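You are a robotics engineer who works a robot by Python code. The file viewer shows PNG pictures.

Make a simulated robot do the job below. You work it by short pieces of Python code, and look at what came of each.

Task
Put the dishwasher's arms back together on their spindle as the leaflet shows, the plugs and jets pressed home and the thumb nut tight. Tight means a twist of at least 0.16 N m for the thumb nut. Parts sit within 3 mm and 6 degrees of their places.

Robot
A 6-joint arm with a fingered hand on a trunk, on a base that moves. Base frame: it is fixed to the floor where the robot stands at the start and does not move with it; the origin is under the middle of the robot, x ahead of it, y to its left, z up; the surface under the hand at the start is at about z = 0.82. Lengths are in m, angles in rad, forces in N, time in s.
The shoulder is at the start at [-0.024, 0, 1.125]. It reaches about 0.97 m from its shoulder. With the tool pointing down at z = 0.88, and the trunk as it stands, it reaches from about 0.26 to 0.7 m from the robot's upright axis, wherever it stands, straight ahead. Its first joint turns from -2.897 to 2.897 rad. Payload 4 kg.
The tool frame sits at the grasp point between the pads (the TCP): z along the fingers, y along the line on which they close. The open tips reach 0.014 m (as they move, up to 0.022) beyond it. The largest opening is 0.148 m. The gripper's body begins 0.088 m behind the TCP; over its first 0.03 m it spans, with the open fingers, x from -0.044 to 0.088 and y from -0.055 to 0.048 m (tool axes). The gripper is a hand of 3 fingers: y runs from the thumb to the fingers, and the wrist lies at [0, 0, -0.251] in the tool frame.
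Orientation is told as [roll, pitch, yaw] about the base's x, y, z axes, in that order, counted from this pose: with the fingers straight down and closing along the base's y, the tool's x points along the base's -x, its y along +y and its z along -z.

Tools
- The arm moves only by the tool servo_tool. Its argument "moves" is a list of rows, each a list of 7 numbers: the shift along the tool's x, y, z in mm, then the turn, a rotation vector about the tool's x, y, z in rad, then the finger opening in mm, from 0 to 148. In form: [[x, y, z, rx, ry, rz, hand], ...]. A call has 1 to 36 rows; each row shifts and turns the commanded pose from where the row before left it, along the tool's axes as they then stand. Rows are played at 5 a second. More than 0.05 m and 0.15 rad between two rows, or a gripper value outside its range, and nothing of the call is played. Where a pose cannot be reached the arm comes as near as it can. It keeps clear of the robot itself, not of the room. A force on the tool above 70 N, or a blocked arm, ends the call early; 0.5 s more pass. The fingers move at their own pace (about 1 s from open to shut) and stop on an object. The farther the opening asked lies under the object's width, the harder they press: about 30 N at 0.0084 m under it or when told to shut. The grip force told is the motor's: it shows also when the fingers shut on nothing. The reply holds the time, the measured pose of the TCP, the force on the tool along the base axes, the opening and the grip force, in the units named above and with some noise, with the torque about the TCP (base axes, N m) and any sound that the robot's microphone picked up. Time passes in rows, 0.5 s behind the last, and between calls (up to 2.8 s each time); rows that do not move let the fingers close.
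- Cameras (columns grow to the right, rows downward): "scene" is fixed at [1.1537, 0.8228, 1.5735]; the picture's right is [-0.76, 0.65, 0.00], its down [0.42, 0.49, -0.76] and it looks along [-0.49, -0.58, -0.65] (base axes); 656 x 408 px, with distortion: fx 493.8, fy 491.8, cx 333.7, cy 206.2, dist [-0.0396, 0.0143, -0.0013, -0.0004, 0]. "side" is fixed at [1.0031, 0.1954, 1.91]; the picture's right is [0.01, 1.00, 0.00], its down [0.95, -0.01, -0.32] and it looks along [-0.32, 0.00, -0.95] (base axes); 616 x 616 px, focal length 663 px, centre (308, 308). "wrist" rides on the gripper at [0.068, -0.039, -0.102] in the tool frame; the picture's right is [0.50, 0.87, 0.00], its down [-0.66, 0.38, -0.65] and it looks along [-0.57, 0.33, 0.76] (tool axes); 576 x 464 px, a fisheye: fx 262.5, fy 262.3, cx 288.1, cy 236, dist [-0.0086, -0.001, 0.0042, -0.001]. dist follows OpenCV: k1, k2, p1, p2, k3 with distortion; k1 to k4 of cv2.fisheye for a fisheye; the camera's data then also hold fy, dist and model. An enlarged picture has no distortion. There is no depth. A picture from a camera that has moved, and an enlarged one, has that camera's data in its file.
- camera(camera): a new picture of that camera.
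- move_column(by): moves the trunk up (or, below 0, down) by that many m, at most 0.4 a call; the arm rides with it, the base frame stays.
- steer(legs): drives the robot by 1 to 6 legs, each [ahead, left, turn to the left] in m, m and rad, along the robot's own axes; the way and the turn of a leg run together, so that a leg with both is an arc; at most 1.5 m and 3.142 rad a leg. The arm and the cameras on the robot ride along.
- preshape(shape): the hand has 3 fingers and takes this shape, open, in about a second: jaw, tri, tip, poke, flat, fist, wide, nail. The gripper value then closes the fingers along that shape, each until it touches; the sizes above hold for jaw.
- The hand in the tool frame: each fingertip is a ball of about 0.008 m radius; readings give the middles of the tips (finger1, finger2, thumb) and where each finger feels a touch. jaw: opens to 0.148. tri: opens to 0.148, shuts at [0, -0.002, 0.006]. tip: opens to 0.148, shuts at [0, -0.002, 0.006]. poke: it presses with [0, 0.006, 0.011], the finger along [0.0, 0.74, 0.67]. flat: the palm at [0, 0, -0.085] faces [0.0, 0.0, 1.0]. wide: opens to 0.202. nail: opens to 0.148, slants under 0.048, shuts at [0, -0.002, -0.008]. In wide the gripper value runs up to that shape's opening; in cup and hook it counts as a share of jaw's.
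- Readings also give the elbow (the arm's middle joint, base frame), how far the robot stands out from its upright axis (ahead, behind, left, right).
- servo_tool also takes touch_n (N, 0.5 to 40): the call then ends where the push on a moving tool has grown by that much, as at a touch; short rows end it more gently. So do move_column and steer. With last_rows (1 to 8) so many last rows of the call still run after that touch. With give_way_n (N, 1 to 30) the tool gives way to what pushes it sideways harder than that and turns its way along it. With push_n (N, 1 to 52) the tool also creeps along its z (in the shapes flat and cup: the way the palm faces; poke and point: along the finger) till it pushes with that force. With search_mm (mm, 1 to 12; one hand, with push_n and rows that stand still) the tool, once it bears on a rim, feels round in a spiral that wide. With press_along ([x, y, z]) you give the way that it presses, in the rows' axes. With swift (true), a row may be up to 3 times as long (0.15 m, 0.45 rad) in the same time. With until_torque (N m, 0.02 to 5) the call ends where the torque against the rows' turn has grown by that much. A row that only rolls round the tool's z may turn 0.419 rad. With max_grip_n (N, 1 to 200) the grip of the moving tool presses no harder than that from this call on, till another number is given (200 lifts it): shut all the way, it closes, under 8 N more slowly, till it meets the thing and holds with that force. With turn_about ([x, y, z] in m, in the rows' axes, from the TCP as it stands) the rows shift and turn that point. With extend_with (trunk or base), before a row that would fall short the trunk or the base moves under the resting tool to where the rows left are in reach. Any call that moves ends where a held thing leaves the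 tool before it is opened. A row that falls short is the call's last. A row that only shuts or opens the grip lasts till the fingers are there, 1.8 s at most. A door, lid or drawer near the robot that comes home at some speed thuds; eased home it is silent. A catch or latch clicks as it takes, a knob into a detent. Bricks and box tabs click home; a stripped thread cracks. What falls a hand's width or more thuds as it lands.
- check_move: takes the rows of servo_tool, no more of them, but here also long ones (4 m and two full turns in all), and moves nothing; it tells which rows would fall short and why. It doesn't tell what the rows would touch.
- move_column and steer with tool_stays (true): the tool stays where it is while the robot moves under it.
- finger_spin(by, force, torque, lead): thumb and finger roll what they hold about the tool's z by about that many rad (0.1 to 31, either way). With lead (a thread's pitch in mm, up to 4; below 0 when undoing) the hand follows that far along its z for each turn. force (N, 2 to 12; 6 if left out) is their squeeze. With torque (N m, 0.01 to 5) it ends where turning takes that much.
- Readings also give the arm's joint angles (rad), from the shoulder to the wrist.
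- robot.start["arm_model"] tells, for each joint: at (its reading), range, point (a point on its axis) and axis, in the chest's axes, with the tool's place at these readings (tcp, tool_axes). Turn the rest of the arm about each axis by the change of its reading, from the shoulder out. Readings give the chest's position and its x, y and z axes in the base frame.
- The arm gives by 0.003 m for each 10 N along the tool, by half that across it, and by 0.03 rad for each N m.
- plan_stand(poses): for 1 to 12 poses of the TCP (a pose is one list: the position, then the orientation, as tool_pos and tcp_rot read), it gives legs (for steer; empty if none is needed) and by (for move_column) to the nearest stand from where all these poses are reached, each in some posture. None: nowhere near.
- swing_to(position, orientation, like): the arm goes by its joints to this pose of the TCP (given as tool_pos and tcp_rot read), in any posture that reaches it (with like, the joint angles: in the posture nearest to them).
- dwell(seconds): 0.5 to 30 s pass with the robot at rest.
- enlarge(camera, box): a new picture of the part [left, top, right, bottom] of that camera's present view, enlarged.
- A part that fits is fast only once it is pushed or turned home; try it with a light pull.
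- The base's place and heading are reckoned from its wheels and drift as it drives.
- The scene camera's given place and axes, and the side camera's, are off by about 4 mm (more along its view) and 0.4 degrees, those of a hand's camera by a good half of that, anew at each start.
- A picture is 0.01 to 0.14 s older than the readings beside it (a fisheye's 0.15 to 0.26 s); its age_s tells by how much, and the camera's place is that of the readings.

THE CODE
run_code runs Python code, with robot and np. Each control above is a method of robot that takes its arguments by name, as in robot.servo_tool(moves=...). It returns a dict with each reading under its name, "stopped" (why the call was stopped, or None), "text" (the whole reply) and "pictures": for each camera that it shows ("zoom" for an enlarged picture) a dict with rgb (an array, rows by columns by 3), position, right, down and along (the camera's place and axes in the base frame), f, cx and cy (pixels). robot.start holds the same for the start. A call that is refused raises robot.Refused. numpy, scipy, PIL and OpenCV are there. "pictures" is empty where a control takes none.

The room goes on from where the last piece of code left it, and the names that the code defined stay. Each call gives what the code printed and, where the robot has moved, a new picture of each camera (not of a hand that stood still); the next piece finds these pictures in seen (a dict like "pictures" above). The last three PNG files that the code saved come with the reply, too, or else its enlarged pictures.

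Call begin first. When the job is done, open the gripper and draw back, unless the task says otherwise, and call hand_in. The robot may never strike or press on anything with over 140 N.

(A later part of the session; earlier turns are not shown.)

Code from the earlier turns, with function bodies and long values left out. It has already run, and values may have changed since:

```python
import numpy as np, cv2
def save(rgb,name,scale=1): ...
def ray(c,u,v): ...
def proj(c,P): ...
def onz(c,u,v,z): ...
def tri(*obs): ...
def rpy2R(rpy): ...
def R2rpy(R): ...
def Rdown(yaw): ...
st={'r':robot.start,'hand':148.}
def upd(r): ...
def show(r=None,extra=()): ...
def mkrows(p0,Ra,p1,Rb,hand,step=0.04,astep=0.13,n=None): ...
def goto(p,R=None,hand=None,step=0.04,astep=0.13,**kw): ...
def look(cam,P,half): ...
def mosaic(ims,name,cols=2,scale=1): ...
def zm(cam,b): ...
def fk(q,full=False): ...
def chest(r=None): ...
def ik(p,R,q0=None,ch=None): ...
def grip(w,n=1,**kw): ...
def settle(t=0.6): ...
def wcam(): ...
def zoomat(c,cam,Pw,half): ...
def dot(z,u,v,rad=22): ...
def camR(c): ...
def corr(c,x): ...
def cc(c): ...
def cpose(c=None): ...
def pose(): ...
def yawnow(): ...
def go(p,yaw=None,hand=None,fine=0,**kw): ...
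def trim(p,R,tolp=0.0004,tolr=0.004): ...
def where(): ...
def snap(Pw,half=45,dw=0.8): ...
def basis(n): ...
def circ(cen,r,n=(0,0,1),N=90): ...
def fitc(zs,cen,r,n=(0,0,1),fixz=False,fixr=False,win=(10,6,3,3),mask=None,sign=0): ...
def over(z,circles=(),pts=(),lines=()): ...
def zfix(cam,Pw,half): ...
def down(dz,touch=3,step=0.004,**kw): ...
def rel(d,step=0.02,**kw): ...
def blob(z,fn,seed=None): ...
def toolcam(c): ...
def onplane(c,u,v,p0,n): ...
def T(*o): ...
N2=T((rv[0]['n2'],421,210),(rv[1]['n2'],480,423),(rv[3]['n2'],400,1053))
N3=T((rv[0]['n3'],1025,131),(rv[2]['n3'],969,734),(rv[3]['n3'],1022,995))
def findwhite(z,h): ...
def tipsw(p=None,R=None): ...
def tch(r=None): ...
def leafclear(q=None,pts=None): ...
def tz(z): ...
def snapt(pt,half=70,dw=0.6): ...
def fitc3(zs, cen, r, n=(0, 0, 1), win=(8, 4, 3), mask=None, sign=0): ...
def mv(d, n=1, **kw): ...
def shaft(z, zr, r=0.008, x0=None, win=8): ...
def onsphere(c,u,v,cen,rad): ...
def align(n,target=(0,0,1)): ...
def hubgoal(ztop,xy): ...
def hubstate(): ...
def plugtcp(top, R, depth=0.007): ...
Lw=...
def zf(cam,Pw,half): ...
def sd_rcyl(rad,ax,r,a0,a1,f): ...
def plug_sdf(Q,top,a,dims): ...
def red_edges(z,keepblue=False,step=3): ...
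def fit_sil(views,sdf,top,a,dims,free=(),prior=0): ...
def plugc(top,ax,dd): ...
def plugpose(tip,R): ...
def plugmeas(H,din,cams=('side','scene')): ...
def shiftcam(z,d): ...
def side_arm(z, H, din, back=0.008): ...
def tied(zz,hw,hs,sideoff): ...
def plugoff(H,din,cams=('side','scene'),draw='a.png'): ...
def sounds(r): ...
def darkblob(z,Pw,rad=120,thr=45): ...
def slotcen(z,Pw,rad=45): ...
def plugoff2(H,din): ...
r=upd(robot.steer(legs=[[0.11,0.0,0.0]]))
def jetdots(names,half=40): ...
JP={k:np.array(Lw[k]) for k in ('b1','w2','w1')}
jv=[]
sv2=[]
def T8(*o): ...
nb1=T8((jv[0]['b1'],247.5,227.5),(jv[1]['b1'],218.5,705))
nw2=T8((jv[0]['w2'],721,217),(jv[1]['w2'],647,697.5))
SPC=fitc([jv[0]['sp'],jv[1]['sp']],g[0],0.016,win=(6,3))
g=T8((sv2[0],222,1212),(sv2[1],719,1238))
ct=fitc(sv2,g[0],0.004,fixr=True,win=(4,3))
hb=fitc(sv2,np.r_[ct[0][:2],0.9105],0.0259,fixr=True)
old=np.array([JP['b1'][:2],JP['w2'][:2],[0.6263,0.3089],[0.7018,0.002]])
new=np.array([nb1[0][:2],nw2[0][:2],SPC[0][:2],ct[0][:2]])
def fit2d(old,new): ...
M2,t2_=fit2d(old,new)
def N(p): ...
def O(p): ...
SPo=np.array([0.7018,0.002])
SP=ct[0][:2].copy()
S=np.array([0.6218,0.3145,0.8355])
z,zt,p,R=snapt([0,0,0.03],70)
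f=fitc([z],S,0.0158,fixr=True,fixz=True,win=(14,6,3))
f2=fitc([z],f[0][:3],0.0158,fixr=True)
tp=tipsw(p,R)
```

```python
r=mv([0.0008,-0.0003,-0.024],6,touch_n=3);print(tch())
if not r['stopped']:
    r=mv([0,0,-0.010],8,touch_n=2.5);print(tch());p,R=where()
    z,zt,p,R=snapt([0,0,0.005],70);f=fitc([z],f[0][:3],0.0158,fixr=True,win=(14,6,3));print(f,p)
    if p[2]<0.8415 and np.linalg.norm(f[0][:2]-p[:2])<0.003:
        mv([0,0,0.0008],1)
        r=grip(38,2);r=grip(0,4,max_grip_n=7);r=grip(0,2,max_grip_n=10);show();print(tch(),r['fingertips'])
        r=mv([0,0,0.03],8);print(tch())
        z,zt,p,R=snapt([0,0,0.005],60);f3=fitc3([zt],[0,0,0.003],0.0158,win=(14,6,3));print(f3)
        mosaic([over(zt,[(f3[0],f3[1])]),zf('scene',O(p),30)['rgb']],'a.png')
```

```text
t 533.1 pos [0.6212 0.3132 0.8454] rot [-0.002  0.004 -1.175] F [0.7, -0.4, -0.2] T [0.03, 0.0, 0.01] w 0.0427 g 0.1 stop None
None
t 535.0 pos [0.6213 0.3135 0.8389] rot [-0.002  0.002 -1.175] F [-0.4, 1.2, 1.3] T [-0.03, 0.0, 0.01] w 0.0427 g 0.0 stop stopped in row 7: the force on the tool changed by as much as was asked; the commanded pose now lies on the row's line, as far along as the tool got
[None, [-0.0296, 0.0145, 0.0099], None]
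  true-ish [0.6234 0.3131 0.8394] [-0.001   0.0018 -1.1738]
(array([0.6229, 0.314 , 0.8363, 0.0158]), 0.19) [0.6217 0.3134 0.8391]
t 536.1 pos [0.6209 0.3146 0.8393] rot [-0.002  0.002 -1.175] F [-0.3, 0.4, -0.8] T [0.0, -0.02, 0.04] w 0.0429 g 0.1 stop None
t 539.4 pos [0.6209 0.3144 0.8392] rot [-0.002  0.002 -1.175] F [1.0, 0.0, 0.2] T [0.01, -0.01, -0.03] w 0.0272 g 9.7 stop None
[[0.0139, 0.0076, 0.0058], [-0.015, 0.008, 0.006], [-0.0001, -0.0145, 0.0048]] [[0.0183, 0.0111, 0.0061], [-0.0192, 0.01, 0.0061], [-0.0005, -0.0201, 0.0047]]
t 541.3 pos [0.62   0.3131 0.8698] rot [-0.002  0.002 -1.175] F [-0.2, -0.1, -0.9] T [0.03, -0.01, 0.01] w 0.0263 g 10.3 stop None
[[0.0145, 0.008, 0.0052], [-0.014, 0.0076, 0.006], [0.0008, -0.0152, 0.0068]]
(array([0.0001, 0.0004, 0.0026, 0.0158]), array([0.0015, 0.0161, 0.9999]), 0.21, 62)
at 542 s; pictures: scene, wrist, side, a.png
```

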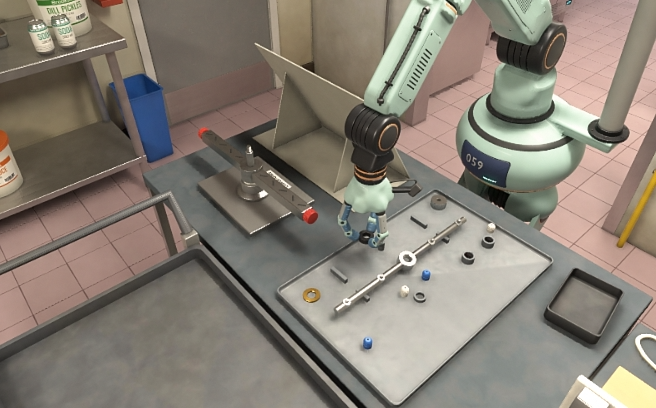

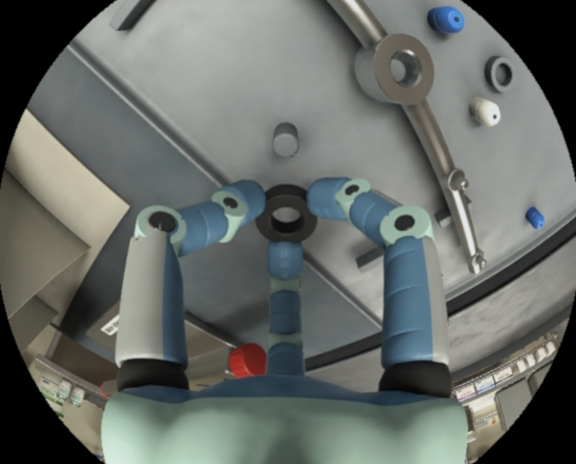

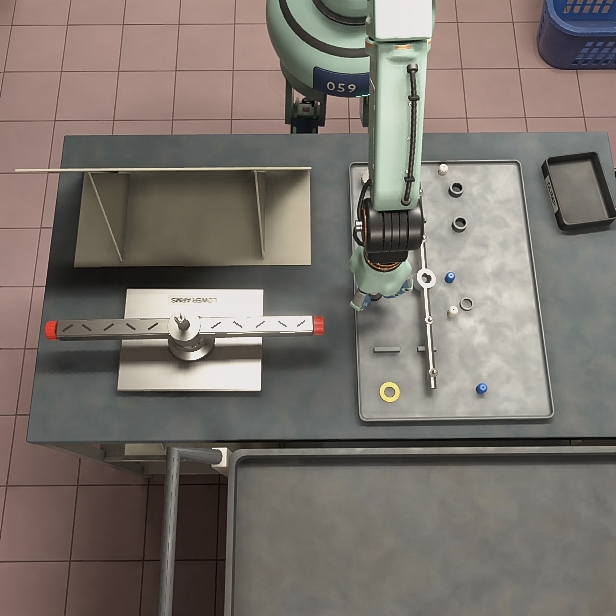

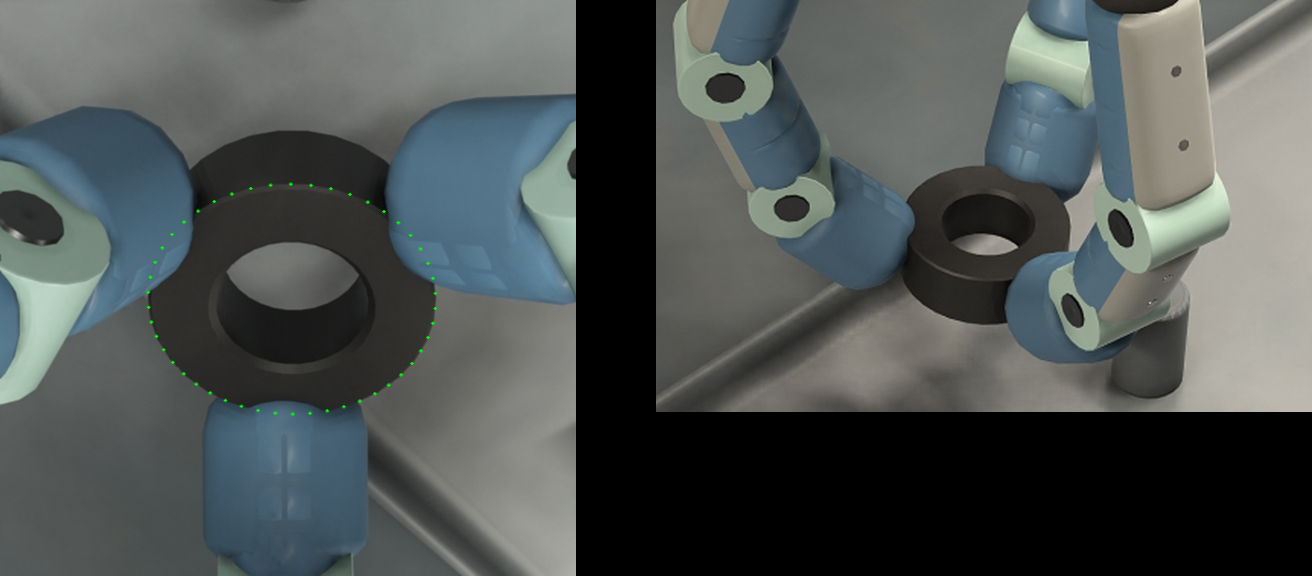

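```python
hs_t=f3[0][:3].copy()
go([0.66,0.27,1.02],-0.5,step=0.02)
go([SP[0],SP[1],1.03],-0.5,step=0.02)
go([SP[0],SP[1],1.021],-0.5,step=0.004)
def near_mask(z,P_):
    o=np.array(z['position'])[:2];c=P_[:,:2].mean(0);d=(o-c)/np.linalg.norm(o-c);r=np.linalg.norm(P_[0,:2]-c)
    return ((P_[:,:2]-c)@d)>-0.1*r
z,zt,p,R=snapt([0,0,0.06],65)
f1=fitc([z],[*SP,0.9635],0.004,fixz=True,fixr=True,win=(10,5,3));fh=fitc([z],[*SP,0.9115],0.0259,fixz=True,fixr=True,mask=near_mask);print(f1,fh,p+R@hs_t)
hoff=f1[0][:2]-fh[0][:2];print('spindle-hub',hoff)
a=over(z,[f1[0],fh[0]])
d=f1[0][:2]-(p+R@(hs_t+[0,0,0.012]))[:2]
mv([d[0],d[1],-0.04],10)
def relhub(ht,below):
    z,zt,p,R=snapt([0,0,0.045],65)
    fh=fitc([z],[*SP,0.9115],0.0259,fixz=True,fixr=True,mask=near_mask,win=(12,6,3))
    d=fh[0][:2]+hoff-(p+R@(ht+[0,0,below]))[:2];print('hub',fh,'off',d,'z',p[2],'F',st['r']['mean force']);return d,over(z,[fh[0]])
d,b=relhub(hs_t,0.012)
mv([d[0],d[1],-0.012],6,touch_n=3)
d,c=relhub(hs_t,0.012)
mosaic([a,b,c],'a.png',cols=3)
```

```text
t 544.2 pos [0.6593 0.2716 1.0226] rot [ 0.002  0.003 -0.498] F [-0.6, -0.1, -0.4] T [-0.01, 0.01, 0.0] w 0.026 g 10.2 stop None
t 547.4 pos [0.7028 0.0084 1.0303] rot [ 0.002 -0.004 -0.5  ] F [-0.1, 0.0, -0.1] T [0.01, -0.03, 0.0] w 0.026 g 10.3 stop None
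t 548.2 pos [0.7033 0.0095 1.0226] rot [ 0.002 -0.005 -0.5  ] F [0.1, 0.2, 0.6] T [0.0, 0.0, -0.03] w 0.026 g 10.4 stop None
(array([0.7046, 0.0071, 0.9635, 0.004 ]), 0.57) (array([0.7047, 0.0078, 0.9115, 0.0259]), 0.27) [0.7042 0.0084 1.0201]
spindle-hub [-0.0001 -0.0007]
t 551.1 pos [0.7024 0.0072 0.9797] rot [ 0.002 -0.004 -0.5  ] F [0.0, 0.1, -0.5] T [0.02, 0.0, 0.01] w 0.0263 g 9.7 stop None
hub (array([0.7033, 0.0087, 0.9115, 0.0259]), 0.34) off [ 0.0001 -0.0002] z 0.9815110902149369 F [0.14, -0.08, -0.21]
t 553.3 pos [0.7013 0.0085 0.9682] rot [ 0.002 -0.005 -0.5  ] F [0.4, 0.3, -0.3] T [-0.02, -0.01, -0.01] w 0.0263 g 9.9 stop None
hub (array([0.7037, 0.0078, 0.9115, 0.0259]), 0.37) off [ 0.0007 -0.001 ] z 0.968721362068531 F [0.05, 0.25, -0.13]
at 554 s; pictures: scene, wrist, side, a.png
```

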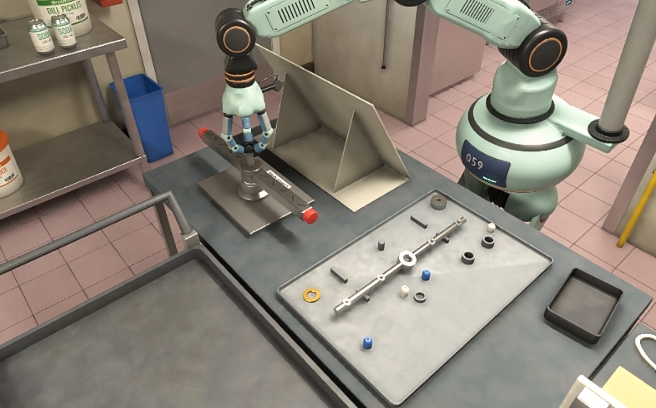

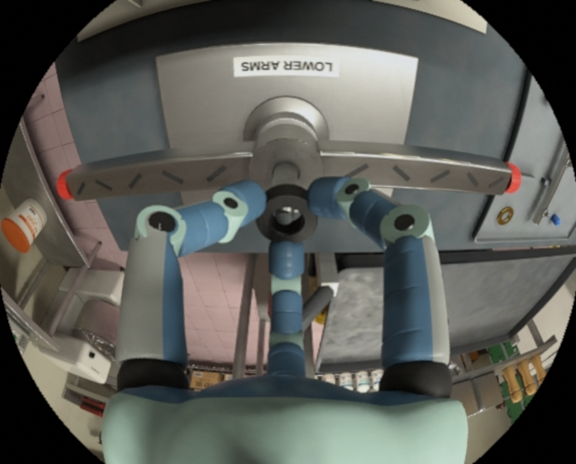

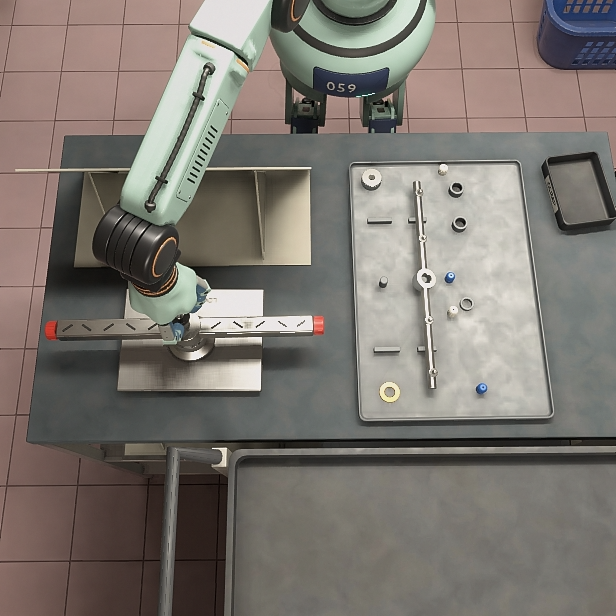

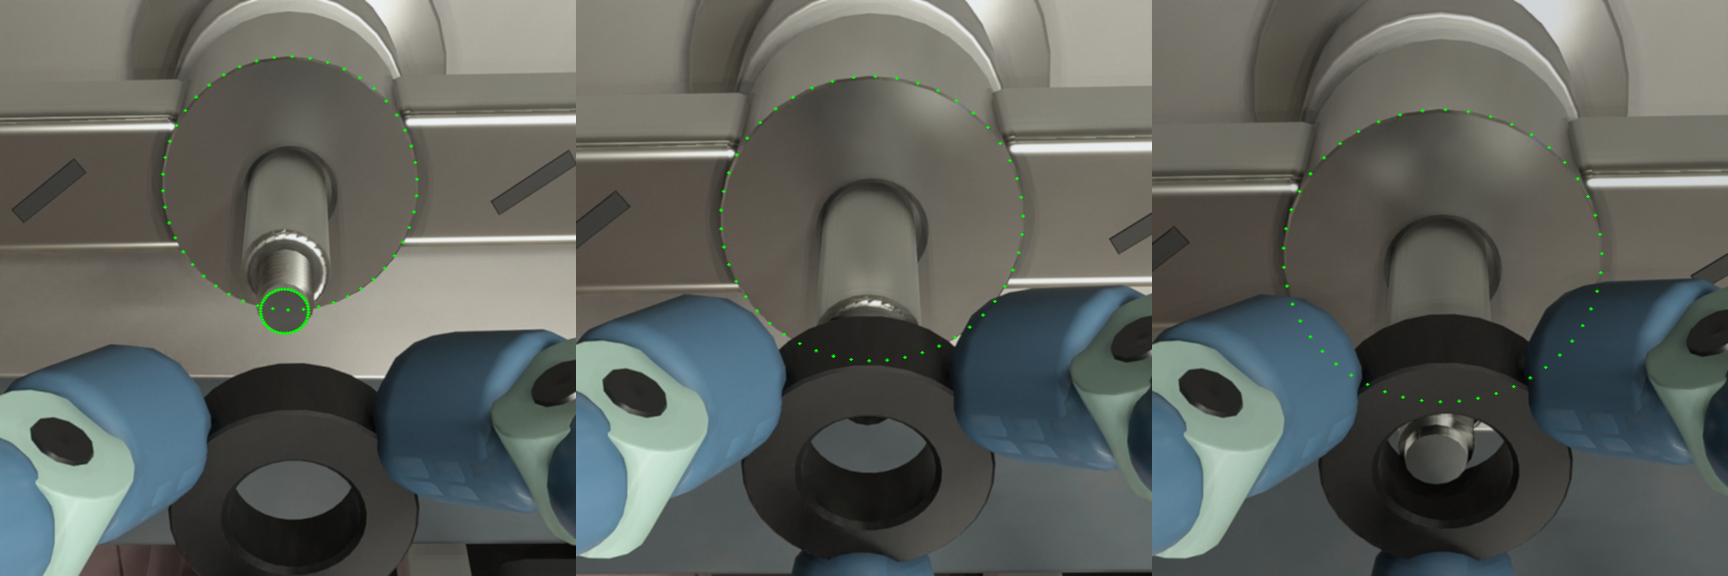

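```python
mv([0.0007,-0.0009,-0.002],2,touch_n=3)
r=mv([0,0,-0.010],8,touch_n=3)
d,c=relhub(hs_t,0.012);p,R=pose()
if not r['stopped']:
    r=mv([0,0,-0.026],13,touch_n=4);r=settle(0.5);print(r['mean force']);p,R=where()
    if p[2]<0.934:
        r=mv([0,0,-0.010],8,touch_n=3);r=settle(0.5);print(r['mean force'],tch());p,R=where()
z,zt,p,R=snapt([0,0,0.01],65)
mosaic([c,z['rgb'],zf('scene',O(p),30)['rgb']],'a.png',cols=3)
```

```text
t 554.7 pos [0.7026 0.0087 0.9687] rot [ 0.    -0.005 -0.5  ] F [0.2, 0.2, -0.2] T [0.0, -0.02, 0.01] w 0.0263 g 10.0 stop None
t 556.6 pos [0.7023 0.0065 0.9577] rot [ 0.002 -0.005 -0.5  ] F [-2.2, 1.0, 1.0] T [-0.01, 0.04, 0.02] w 0.0263 g 10.3 stop None
hub (array([0.704 , 0.0082, 0.9115, 0.0259]), 0.48) off [-0.      0.0005] z 0.9588684976044118 F [-1.93, 1.02, 1.78]
t 560.3 pos [0.7026 0.0062 0.9318] rot [ 0.002 -0.005 -0.5  ] F [-0.9, 0.6, -0.1] T [-0.02, -0.01, 0.01] w 0.0255 g 9.9 stop None
[-0.08, 0.34, 0.29]
  true-ish [0.7039 0.0068 0.932 ] [ 0.0005 -0.0052 -0.4997]
t 562.3 pos [0.7026 0.007  0.9281] rot [ 0.002 -0.005 -0.5  ] F [-1.1, 0.2, -0.2] T [0.01, 0.02, 0.01] w 0.0255 g 10.3 stop stopped in row 5: the force on the tool changed by as much as was asked; the commanded pose now lies on the row's line, as far along as the tool got
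[-0.6, 0.61, 0.27] [[0.0139, 0.0077, 0.0068], [-0.0142, 0.0078, 0.006], [-0.0001, -0.0147, 0.0061]]
  true-ish [0.7036 0.0065 0.9281] [ 0.0015 -0.0062 -0.5004]
at 563 s; pictures: scene, wrist, side, a.png
```

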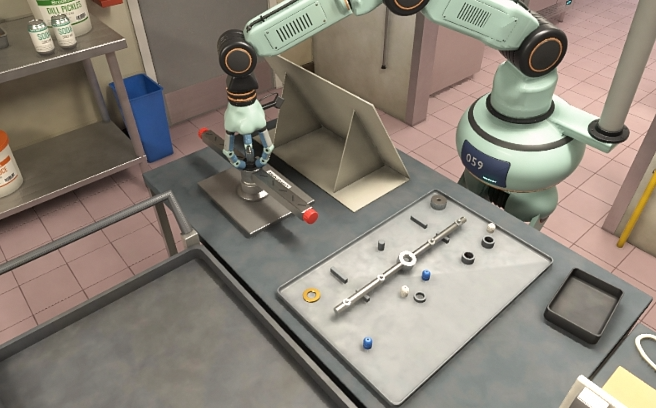

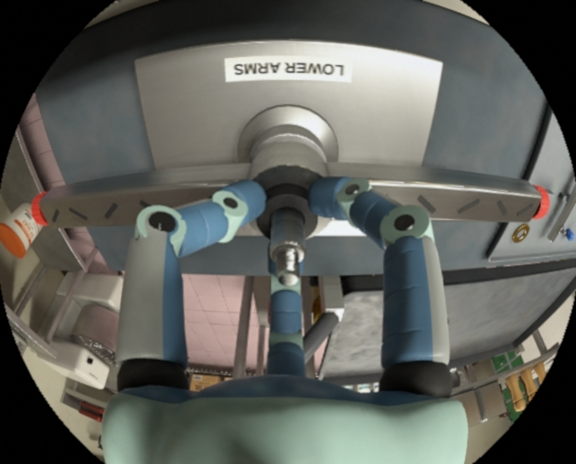

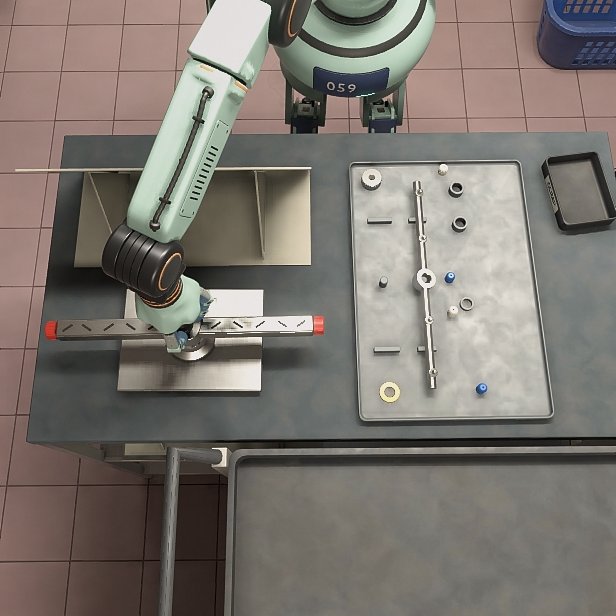

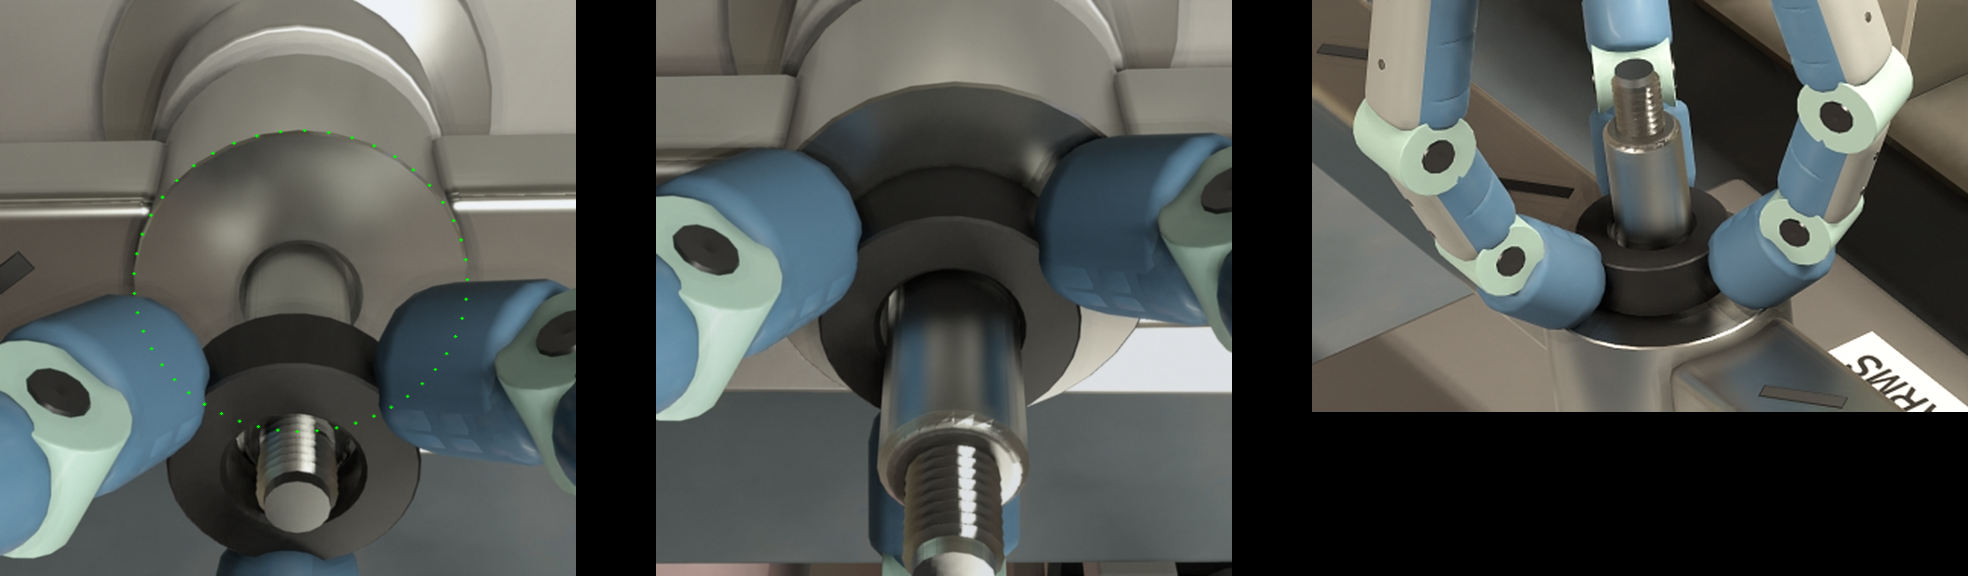

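```python
r=mv([0,0,0.0004],1);r=grip(44,3);r=mv([0,0,0.09],9)
z=snap([*SP,0.93],55);f=fitc([z],[*SP,0.9235],0.0158,fixr=True,mask=near_mask);print('spacer top',f)
a=over(z,[f[0]]);b=zf('scene',[*SPo,0.93],28)['rgb']
go([0.66,0.30,1.03],-0.5,hand=148)
hubp=N([0.5976,0.4014,0.849])
rv=[]
for p,yaw in (([0.60,0.41,0.93],0.6),([0.60,0.41,0.93],-0.9),([0.60,0.41,0.93],-2.3),([0.60,0.41,0.93],-3.6)):
    go(p,yaw,step=0.025);settle(0.8)
    rv.append({k:snap(Pw,45,0) for k,Pw in {'hub':hubp,'n2':N(N2[0]),'n3':N(N3[0])}.items()})
mosaic([a,b],'b.png')
mosaic([cv2.resize(d[k]['rgb'],(288,288)) if d[k] is not None else np.zeros((288,288,3),np.uint8) for k in ('hub','n2','n3') for d in rv],'a.png',cols=4)
```

```text
t 563.7 pos [0.7026 0.007  0.9281] rot [ 0.002 -0.005 -0.5  ] F [0.3, 0.4, 0.7] T [-0.02, 0.01, -0.01] w 0.0255 g 10.2 stop None
t 567.3 pos [0.7019 0.0066 1.0168] rot [ 0.    -0.005 -0.5  ] F [-0.2, -0.7, 0.6] T [0.01, -0.02, -0.01] w 0.0451 g 0.1 stop None
spacer top (array([0.7001, 0.0075, 0.936 , 0.0158]), 0.5)
t 570.1 pos [0.6592 0.3004 1.0291] rot [-0.005  0.    -0.5  ] F [0.9, 0.2, 0.7] T [-0.01, -0.05, -0.01] w 0.1474 g 0.1 stop None
t 572.3 pos [0.5994 0.4125 0.9298] rot [0.003 0.003 0.604] F [-0.2, 0.3, 0.9] T [0.0, 0.0, 0.0] w 0.1474 g 0.0 stop None
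t 575.8 pos [0.6005 0.4103 0.9316] rot [-0.002  0.006 -0.897] F [0.9, 1.7, 0.9] T [0.0, 0.0, -0.01] w 0.1474 g 0.1 stop None
t 579.1 pos [0.6013 0.4111 0.9301] rot [-0.001 -0.005 -2.306] F [0.6, 0.3, 0.0] T [-0.02, -0.01, -0.01] w 0.1474 g 0.1 stop None
t 582.4 pos [0.5974 0.412  0.9297] rot [-0.009  0.     2.68 ] F [-0.1, 0.3, 0.0] T [0.0, 0.04, 0.04] w 0.1474 g 0.1 stop None
at 583 s; pictures: scene, wrist, side, b.png, a.png
```

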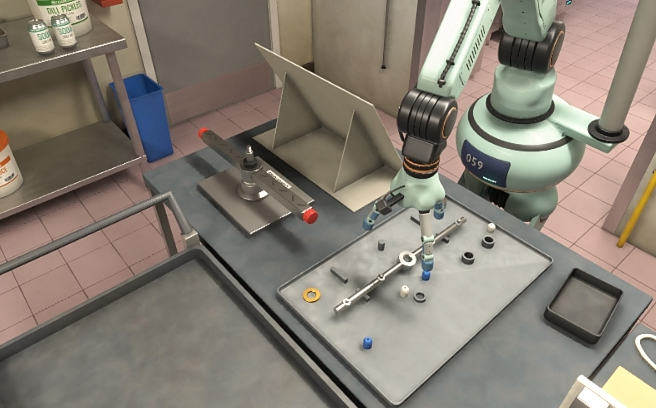

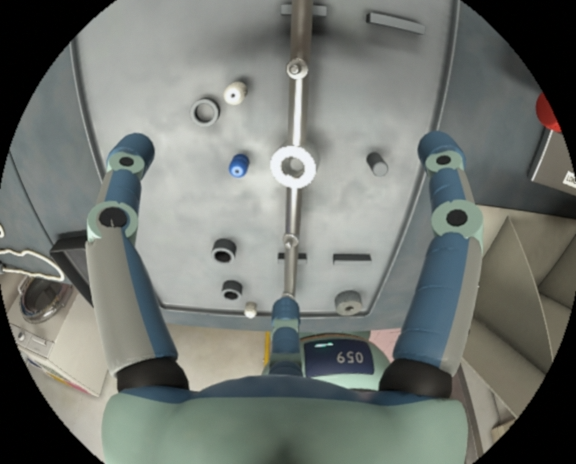

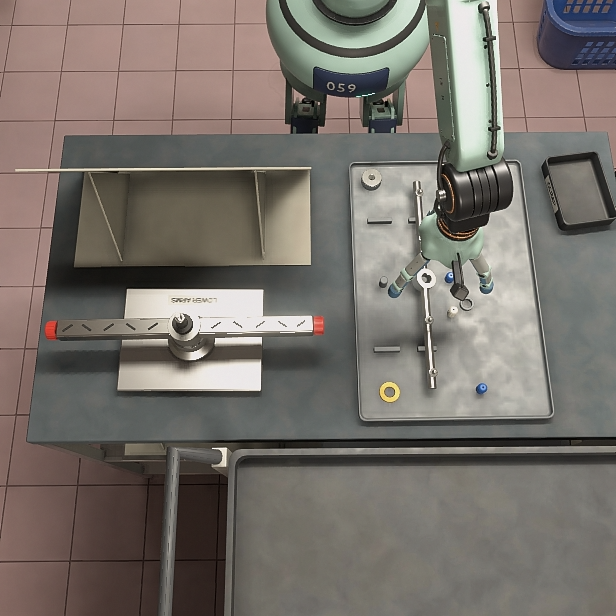

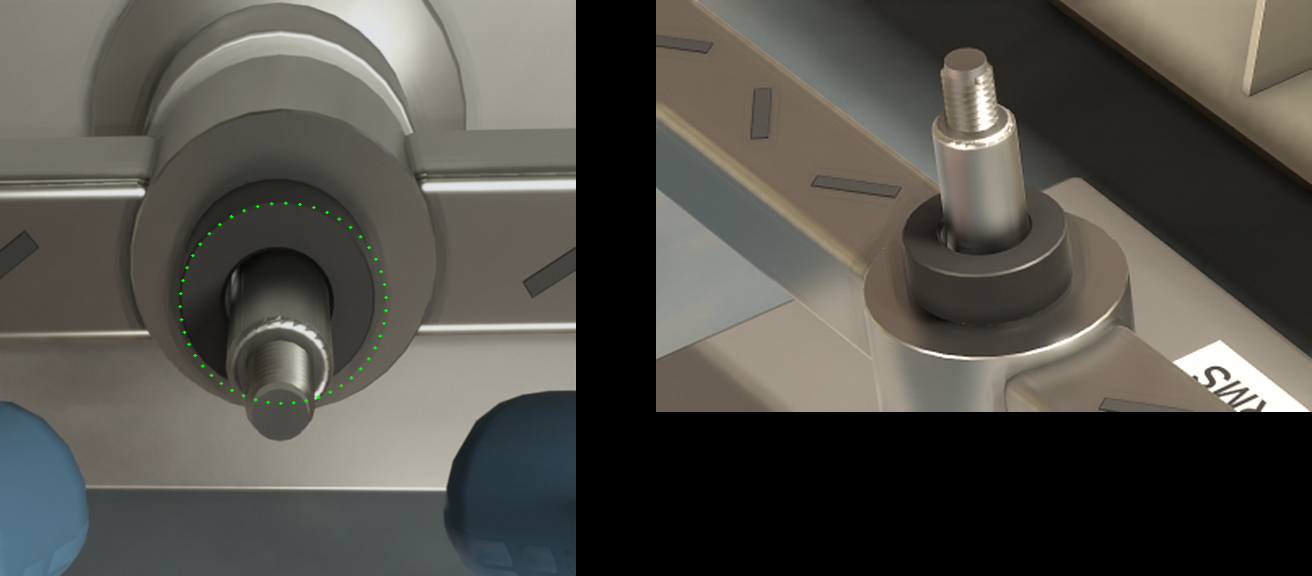

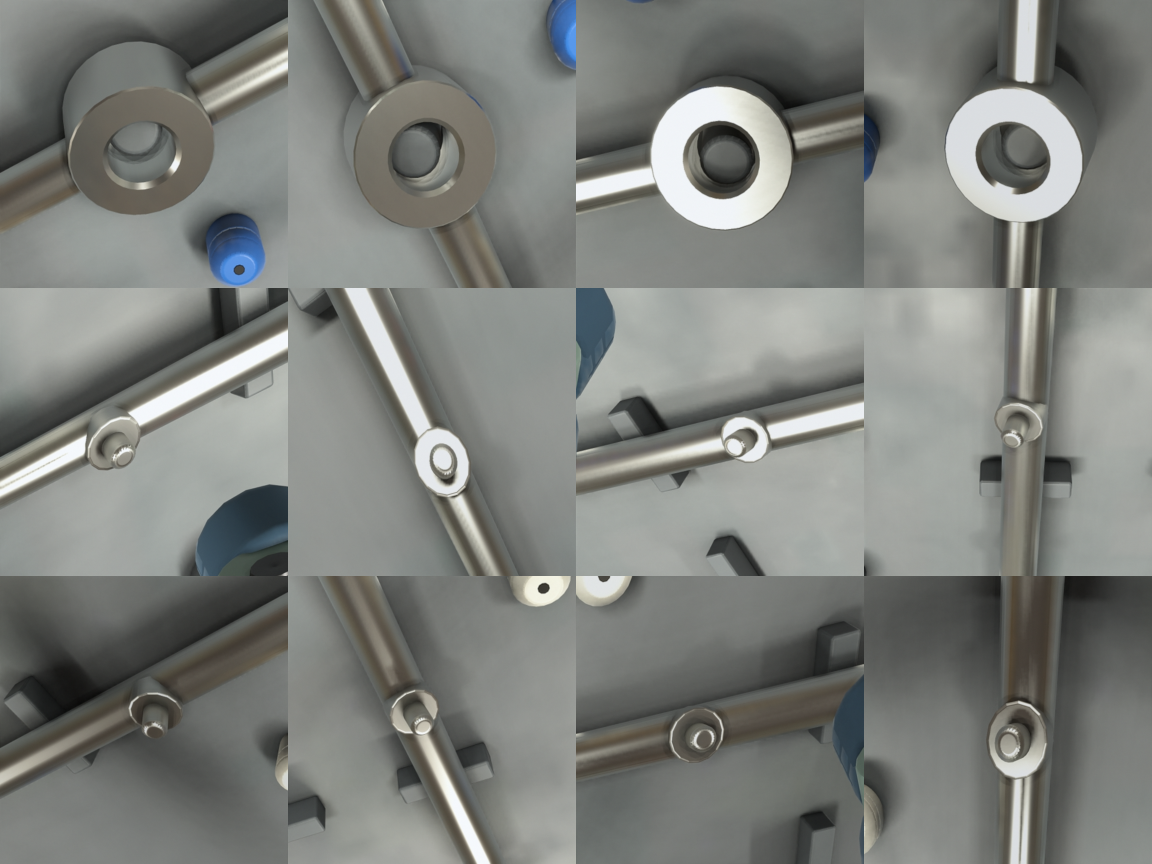

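```python
g=T((rv[0]['hub'],142,155),(rv[1]['hub'],426,157),(rv[2]['hub'],721,160),(rv[3]['hub'],1013,158));print(g)
n2=T((rv[0]['n2'],123,456),(rv[1]['n2'],443,459),(rv[2]['n2'],734,445),(rv[3]['n2'],1011,440));n3=T((rv[0]['n3'],153,731),(rv[1]['n3'],422,727),(rv[2]['n3'],703,739),(rv[3]['n3'],1009,745));print(n2,n3,np.linalg.norm(n3[0]-n2[0]))
nn=np.array([0,0.25,0.97]);Z=[d['hub'] for d in rv]
for it in range(2):
    f=fitc(Z,g[0],0.017,n=nn,win=(10,5,3));f3=fitc3(Z,f[0][:3],f[0][3],n=nn);nn=f3[1];print(f,f3)
for z_ in Z: print(fitc3([z_],f3[0][:3],f3[0][3],n=nn))
RHc=f3[0][:3].copy();RHr=f3[0][3];RHn=nn.copy()
ud=(n3[0]-n2[0]);ud/=np.linalg.norm(ud);print(ud,ud@RHn)
mosaic([over(z_,[(f3[0],nn),(np.r_[RHc-nn*0.024,RHr],nn)],lines=[(RHc-nn*0.012-ud*0.06,RHc-nn*0.012+ud*0.06)]) for z_ in Z],'a.png')
```

```text
(array([0.5926, 0.4049, 0.8524]), [0.0005, 0.0007, 0.0004, 0.0001])
(array([0.5182, 0.4041, 0.8588]), [0.0006, 0.0009, 0.0008, 0.0006]) (array([0.6669, 0.4092, 0.8595]), [0.0004, 0.0008, 0.0006, 0.0002]) 0.1487847010586353
(array([0.5926, 0.4052, 0.8526, 0.0175]), 1.05) (array([0.5927, 0.4053, 0.8526, 0.0175]), array([-0.0142,  0.2392,  0.9726]), 0.82, 312)
(array([0.5927, 0.4053, 0.8526, 0.0175]), 0.94) (array([0.5927, 0.4053, 0.8526, 0.0175]), array([-0.0165,  0.2397,  0.9725]), 0.83, 312)
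(array([0.5925, 0.4043, 0.8553, 0.0175]), array([-0.0068,  0.264 ,  0.9663]), 0.27, 90)
(array([0.5918, 0.4044, 0.8539, 0.0175]), array([-0.0498,  0.2613,  0.9657]), 0.32, 86)
(array([0.5925, 0.4051, 0.852 , 0.0175]), array([-0.0101,  0.2521,  0.9694]), 0.22, 90)
(array([0.5927, 0.405 , 0.8529, 0.0175]), array([-0.0079,  0.265 ,  0.966 ]), 0.25, 90)
[0.9994 0.0344 0.0048] -0.0036419809208410665
at 583 s; pictures: a.png
```

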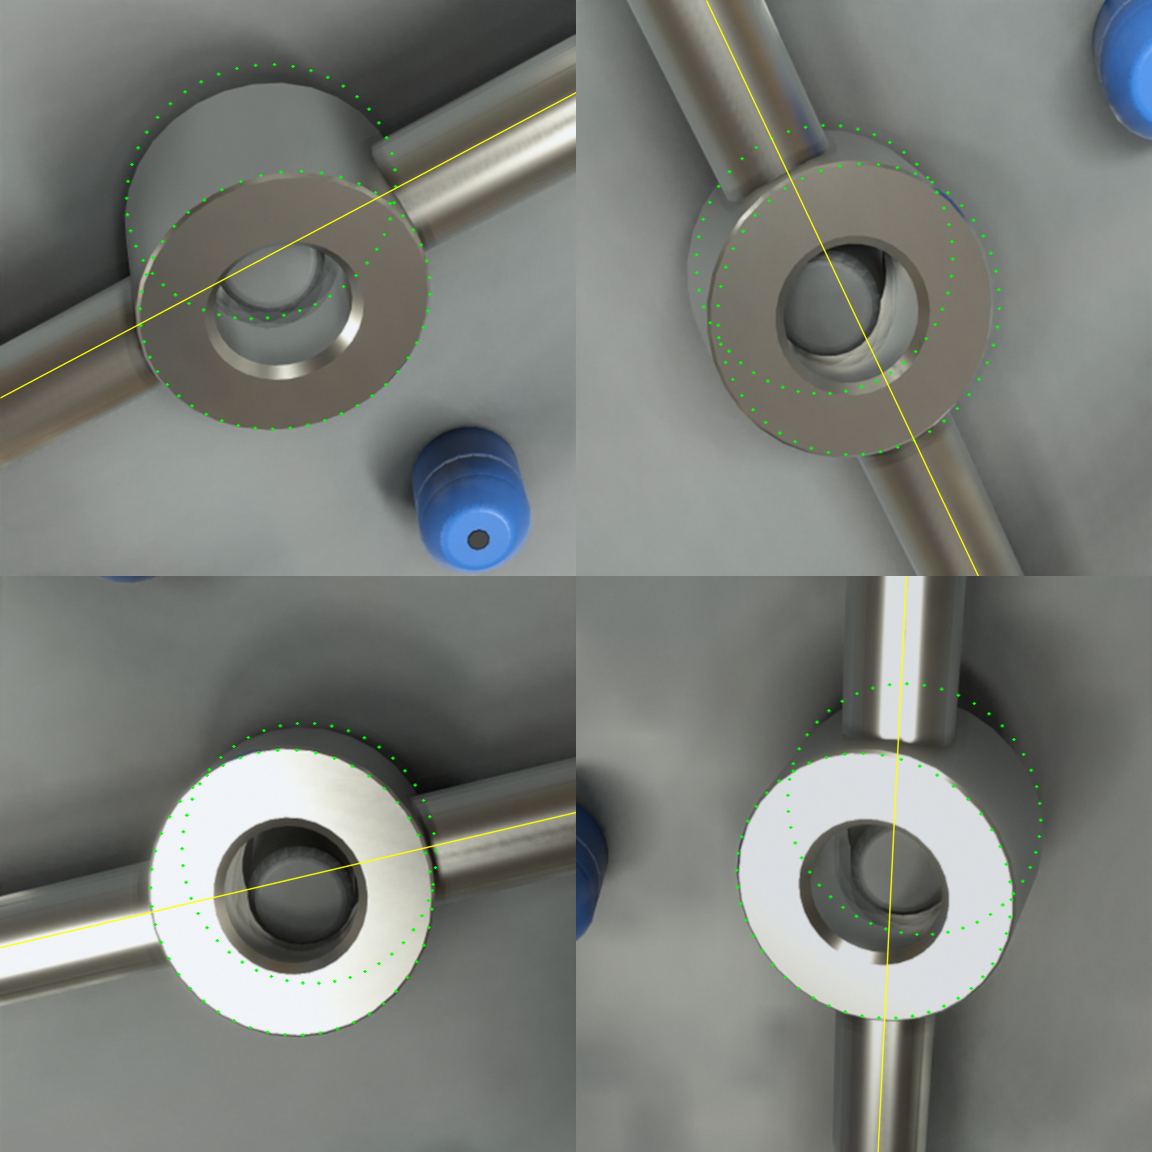

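```python
nh=np.array([-0.013,0.258,0.966]);nh-=ud*(nh@ud);nh/=np.linalg.norm(nh)
Rr=np.array([-ud,np.cross(-nh,-ud),-nh]).T;print(Rr,R2rpy(Rr))
RHc=np.array([0.5925,0.4049,0.8527])
gp=RHc-nh*0.0105+nh*0.0055
go([0.595,0.42,0.94],0.03,hand=56,step=0.02)
goto(gp+nh*0.045,Rr,step=0.012);grip(56,2);trim(gp+nh*0.04,Rr)
z,zt,p,R=snapt([0,0,0.035],85)
f=fitc([z],RHc,0.0175,n=nh,fixz=True,fixr=True,win=(14,6,3));print(f,R.T@(f[0][:3]-p),R2rpy(R))
tp=tipsw(p,R)-nh*0.04
mosaic([over(z,[(f[0],nh)]+[(np.r_[t,0.008],nh) for t in tp]),zf('scene',O(RHc)+[0,0,0.02],50)['rgb']],'a.png')
```

```text
[[-0.9994 -0.032   0.0135]
 [-0.0344  0.9655 -0.258 ]
 [-0.0048 -0.2583 -0.9661]] [-0.2613 -0.0048  0.0344]
t 586.4 pos [0.5958 0.4161 0.9345] rot [ 0.004 -0.004 -1.78 ] F [0.3, 0.7, -0.9] T [0.0, 0.01, 0.01] w 0.0552 g 0.0 stop None
t 589.5 pos [0.596  0.4219 0.9412] rot [0.003 0.004 0.029] F [-0.8, 0.2, -0.4] T [0.0, -0.01, 0.02] w 0.0552 g 0.1 stop None
t 590.9 pos [0.5909 0.4158 0.8916] rot [-0.263 -0.005  0.032] F [0.7, 0.0, -0.3] T [-0.03, -0.01, 0.02] w 0.0552 g 0.1 stop None
(array([0.5934, 0.4049, 0.8527, 0.0175]), 0.28) [-0.0012  0.0006  0.035 ] [-0.2584  0.0001  0.0376]
at 593 s; pictures: scene, wrist, side, a.png
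```

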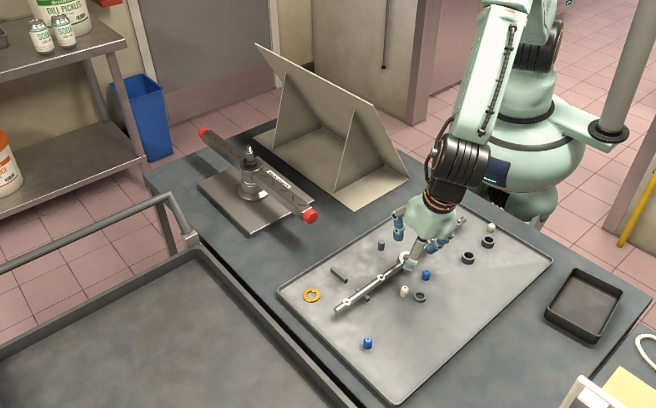

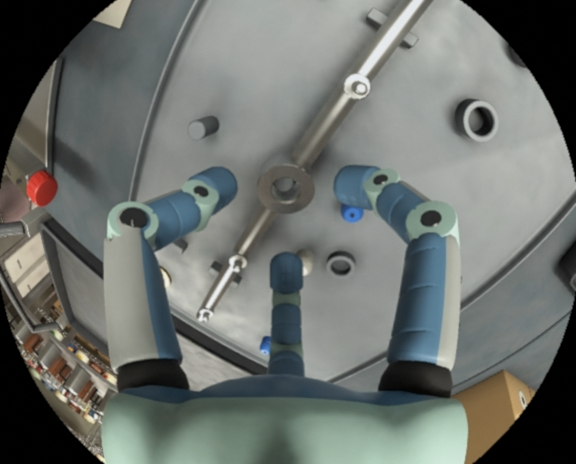

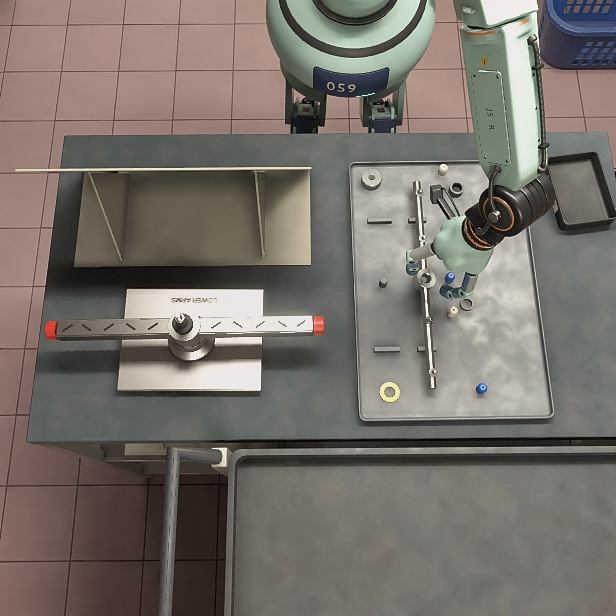

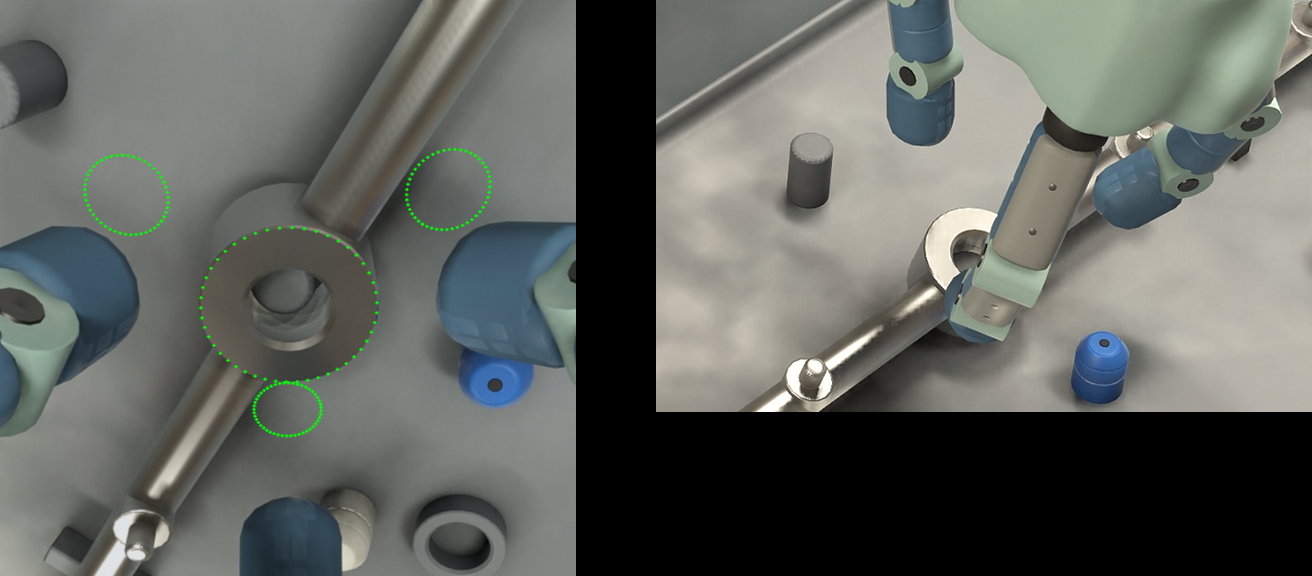

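```python
r=mv(R@np.array([-0.0012,0.0012,0.0395]),10,touch_n=3);print(tch())
z,zt,p,R=snapt([0,0,0.0],85);f=fitc([z],f[0][:3],0.0175,n=nh,fixz=True,fixr=True,win=(14,6,3));o=R.T@(f[0][:3]-p);print(f,o)
a=over(z,[(f[0],nh)])
if not r['stopped'] and np.hypot(*o[:2])<0.0025:
    d=R@np.array([o[0],o[1]+0.0003,o[2]+0.005])
    if np.linalg.norm(d)>0.0008: mv(d,1)
    r=grip(46,2);r=grip(0,4,max_grip_n=7);r=grip(0,2,max_grip_n=15);show();print(tch(),r['fingertips'])
    r=mv([0,0,0.03],10);print(tch())
    z,zt,p,R=snapt([0,0,0.0],85);f3=fitc3([zt],[0,0,-0.005],0.0175,win=(14,6,3));print(f3,st['r']['mean force'],st['r']['wrist_torque'])
    mosaic([a,over(zt,[(f3[0],f3[1])])],'a.png')
else: save(a,'a.png')
```

```text
t 595.3 pos [0.5914 0.406  0.8463] rot [-0.258  0.002  0.039] F [0.2, -0.5, 0.2] T [0.0, -0.04, -0.02] w 0.0552 g 0.0 stop None
None
(array([0.5928, 0.4043, 0.8529, 0.0175]), 0.63) [ 0.0003 -0.0011 -0.0058]
t 596.4 pos [0.5922 0.4055 0.8475] rot [-0.258  0.     0.039] F [0.8, -0.3, 0.9] T [0.04, -0.01, 0.02] w 0.0552 g 0.1 stop None
t 600.0 pos [0.5917 0.4046 0.847 ] rot [-0.258  0.     0.039] F [0.6, 0.7, 0.1] T [0.02, 0.02, 0.02] w 0.0329 g 13.9 stop None
[[0.0152, 0.007, 0.0064], [-0.0164, 0.0083, 0.0047], [-0.0015, -0.0188, 0.0047]] [[0.0175, 0.0105, 0.0054], [-0.0194, 0.0121, 0.0046], [-0.0005, -0.0258, 0.0049]]
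t 602.4 pos [0.5923 0.4046 0.8757] rot [-0.258  0.     0.039] F [-1.0, 0.5, -2.2] T [0.05, 0.0, 0.0] w 0.0331 g 15.3 stop None
[[0.0135, 0.0079, 0.0052], [-0.0167, 0.009, 0.0043], [-0.0007, -0.0188, 0.005]]
(array([-0.0008, -0.0025, -0.0051,  0.0175]), array([-0.0109,  0.0564,  0.9983]), 0.26, 88) [0.01, -0.19, -2.03] [-0.03, -0.02, -0.01]
at 603 s; pictures: scene, wrist, side, a.png
```

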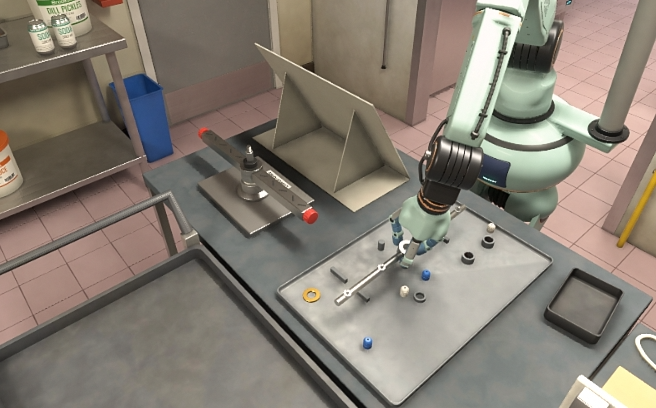

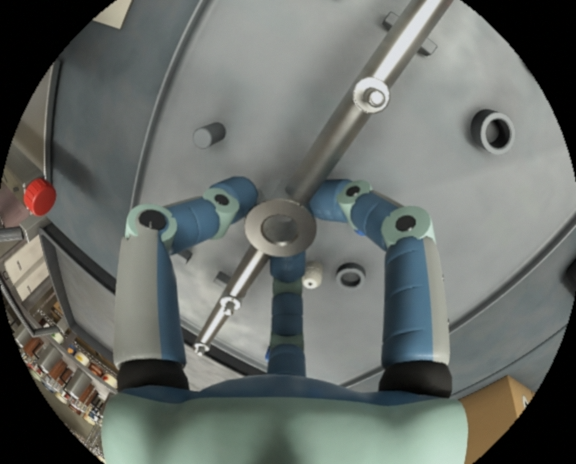

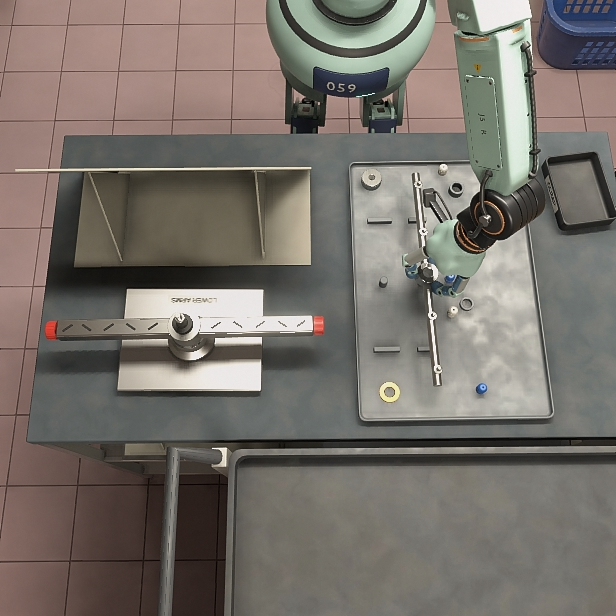

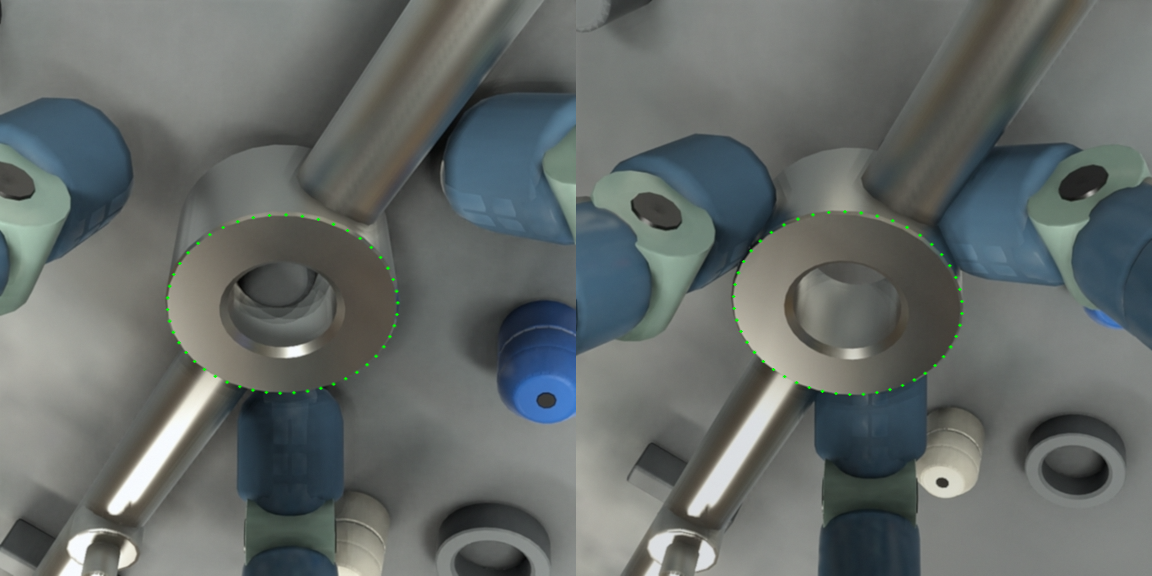

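```python
rt=f3[0][:3].copy();rn=f3[1].copy()
goto([0.61,0.42,0.96],Rr,step=0.012)
goto([0.67,0.41,1.03],Rdown(0.0),step=0.015,astep=0.05);st['yaw']=0
go([0.68,0.38,1.03],-np.pi/2,step=0.015,astep=0.06)
z,zt,p,R=snapt([0,0,0.0],70);f3=fitc3([zt],rt,0.0175,n=rn,win=(14,6,3));print(f3,tch());rt=f3[0][:3].copy();rn=f3[1].copy()
zn=[snapt(rt+[x,0,-0.004],40,0)[1] for x in (0.0745,-0.0745,-0.165)]
mosaic([over(zt,[(f3[0],f3[1])])]+[z_['rgb'] for z_ in zn],'a.png')
```

```text
t 605.0 pos [0.6092 0.4217 0.96  ] rot [-0.263 -0.004  0.039] F [-0.5, 0.8, -2.1] T [0.02, 0.03, -0.03] w 0.0329 g 15.3 stop None
t 606.8 pos [0.6717 0.4105 1.0308] rot [ 0.002  0.    -0.006] F [-0.4, 0.8, -2.3] T [0.01, -0.04, 0.03] w 0.0329 g 15.4 stop None
t 612.7 pos [0.6804 0.382  1.0287] rot [ 0.003  0.005 -1.566] F [0.4, -0.3, -1.6] T [-0.02, 0.0, -0.01] w 0.0338 g 14.6 stop None
(array([-0.0007, -0.0035, -0.0057,  0.0175]), array([0.0096, 0.0547, 0.9985]), 0.41, 77) [[0.0134, 0.0072, 0.0064], [-0.0162, 0.0085, 0.0065], [-0.0007, -0.0196, 0.0052]]
at 613 s; pictures: scene, wrist, side, a.png
```

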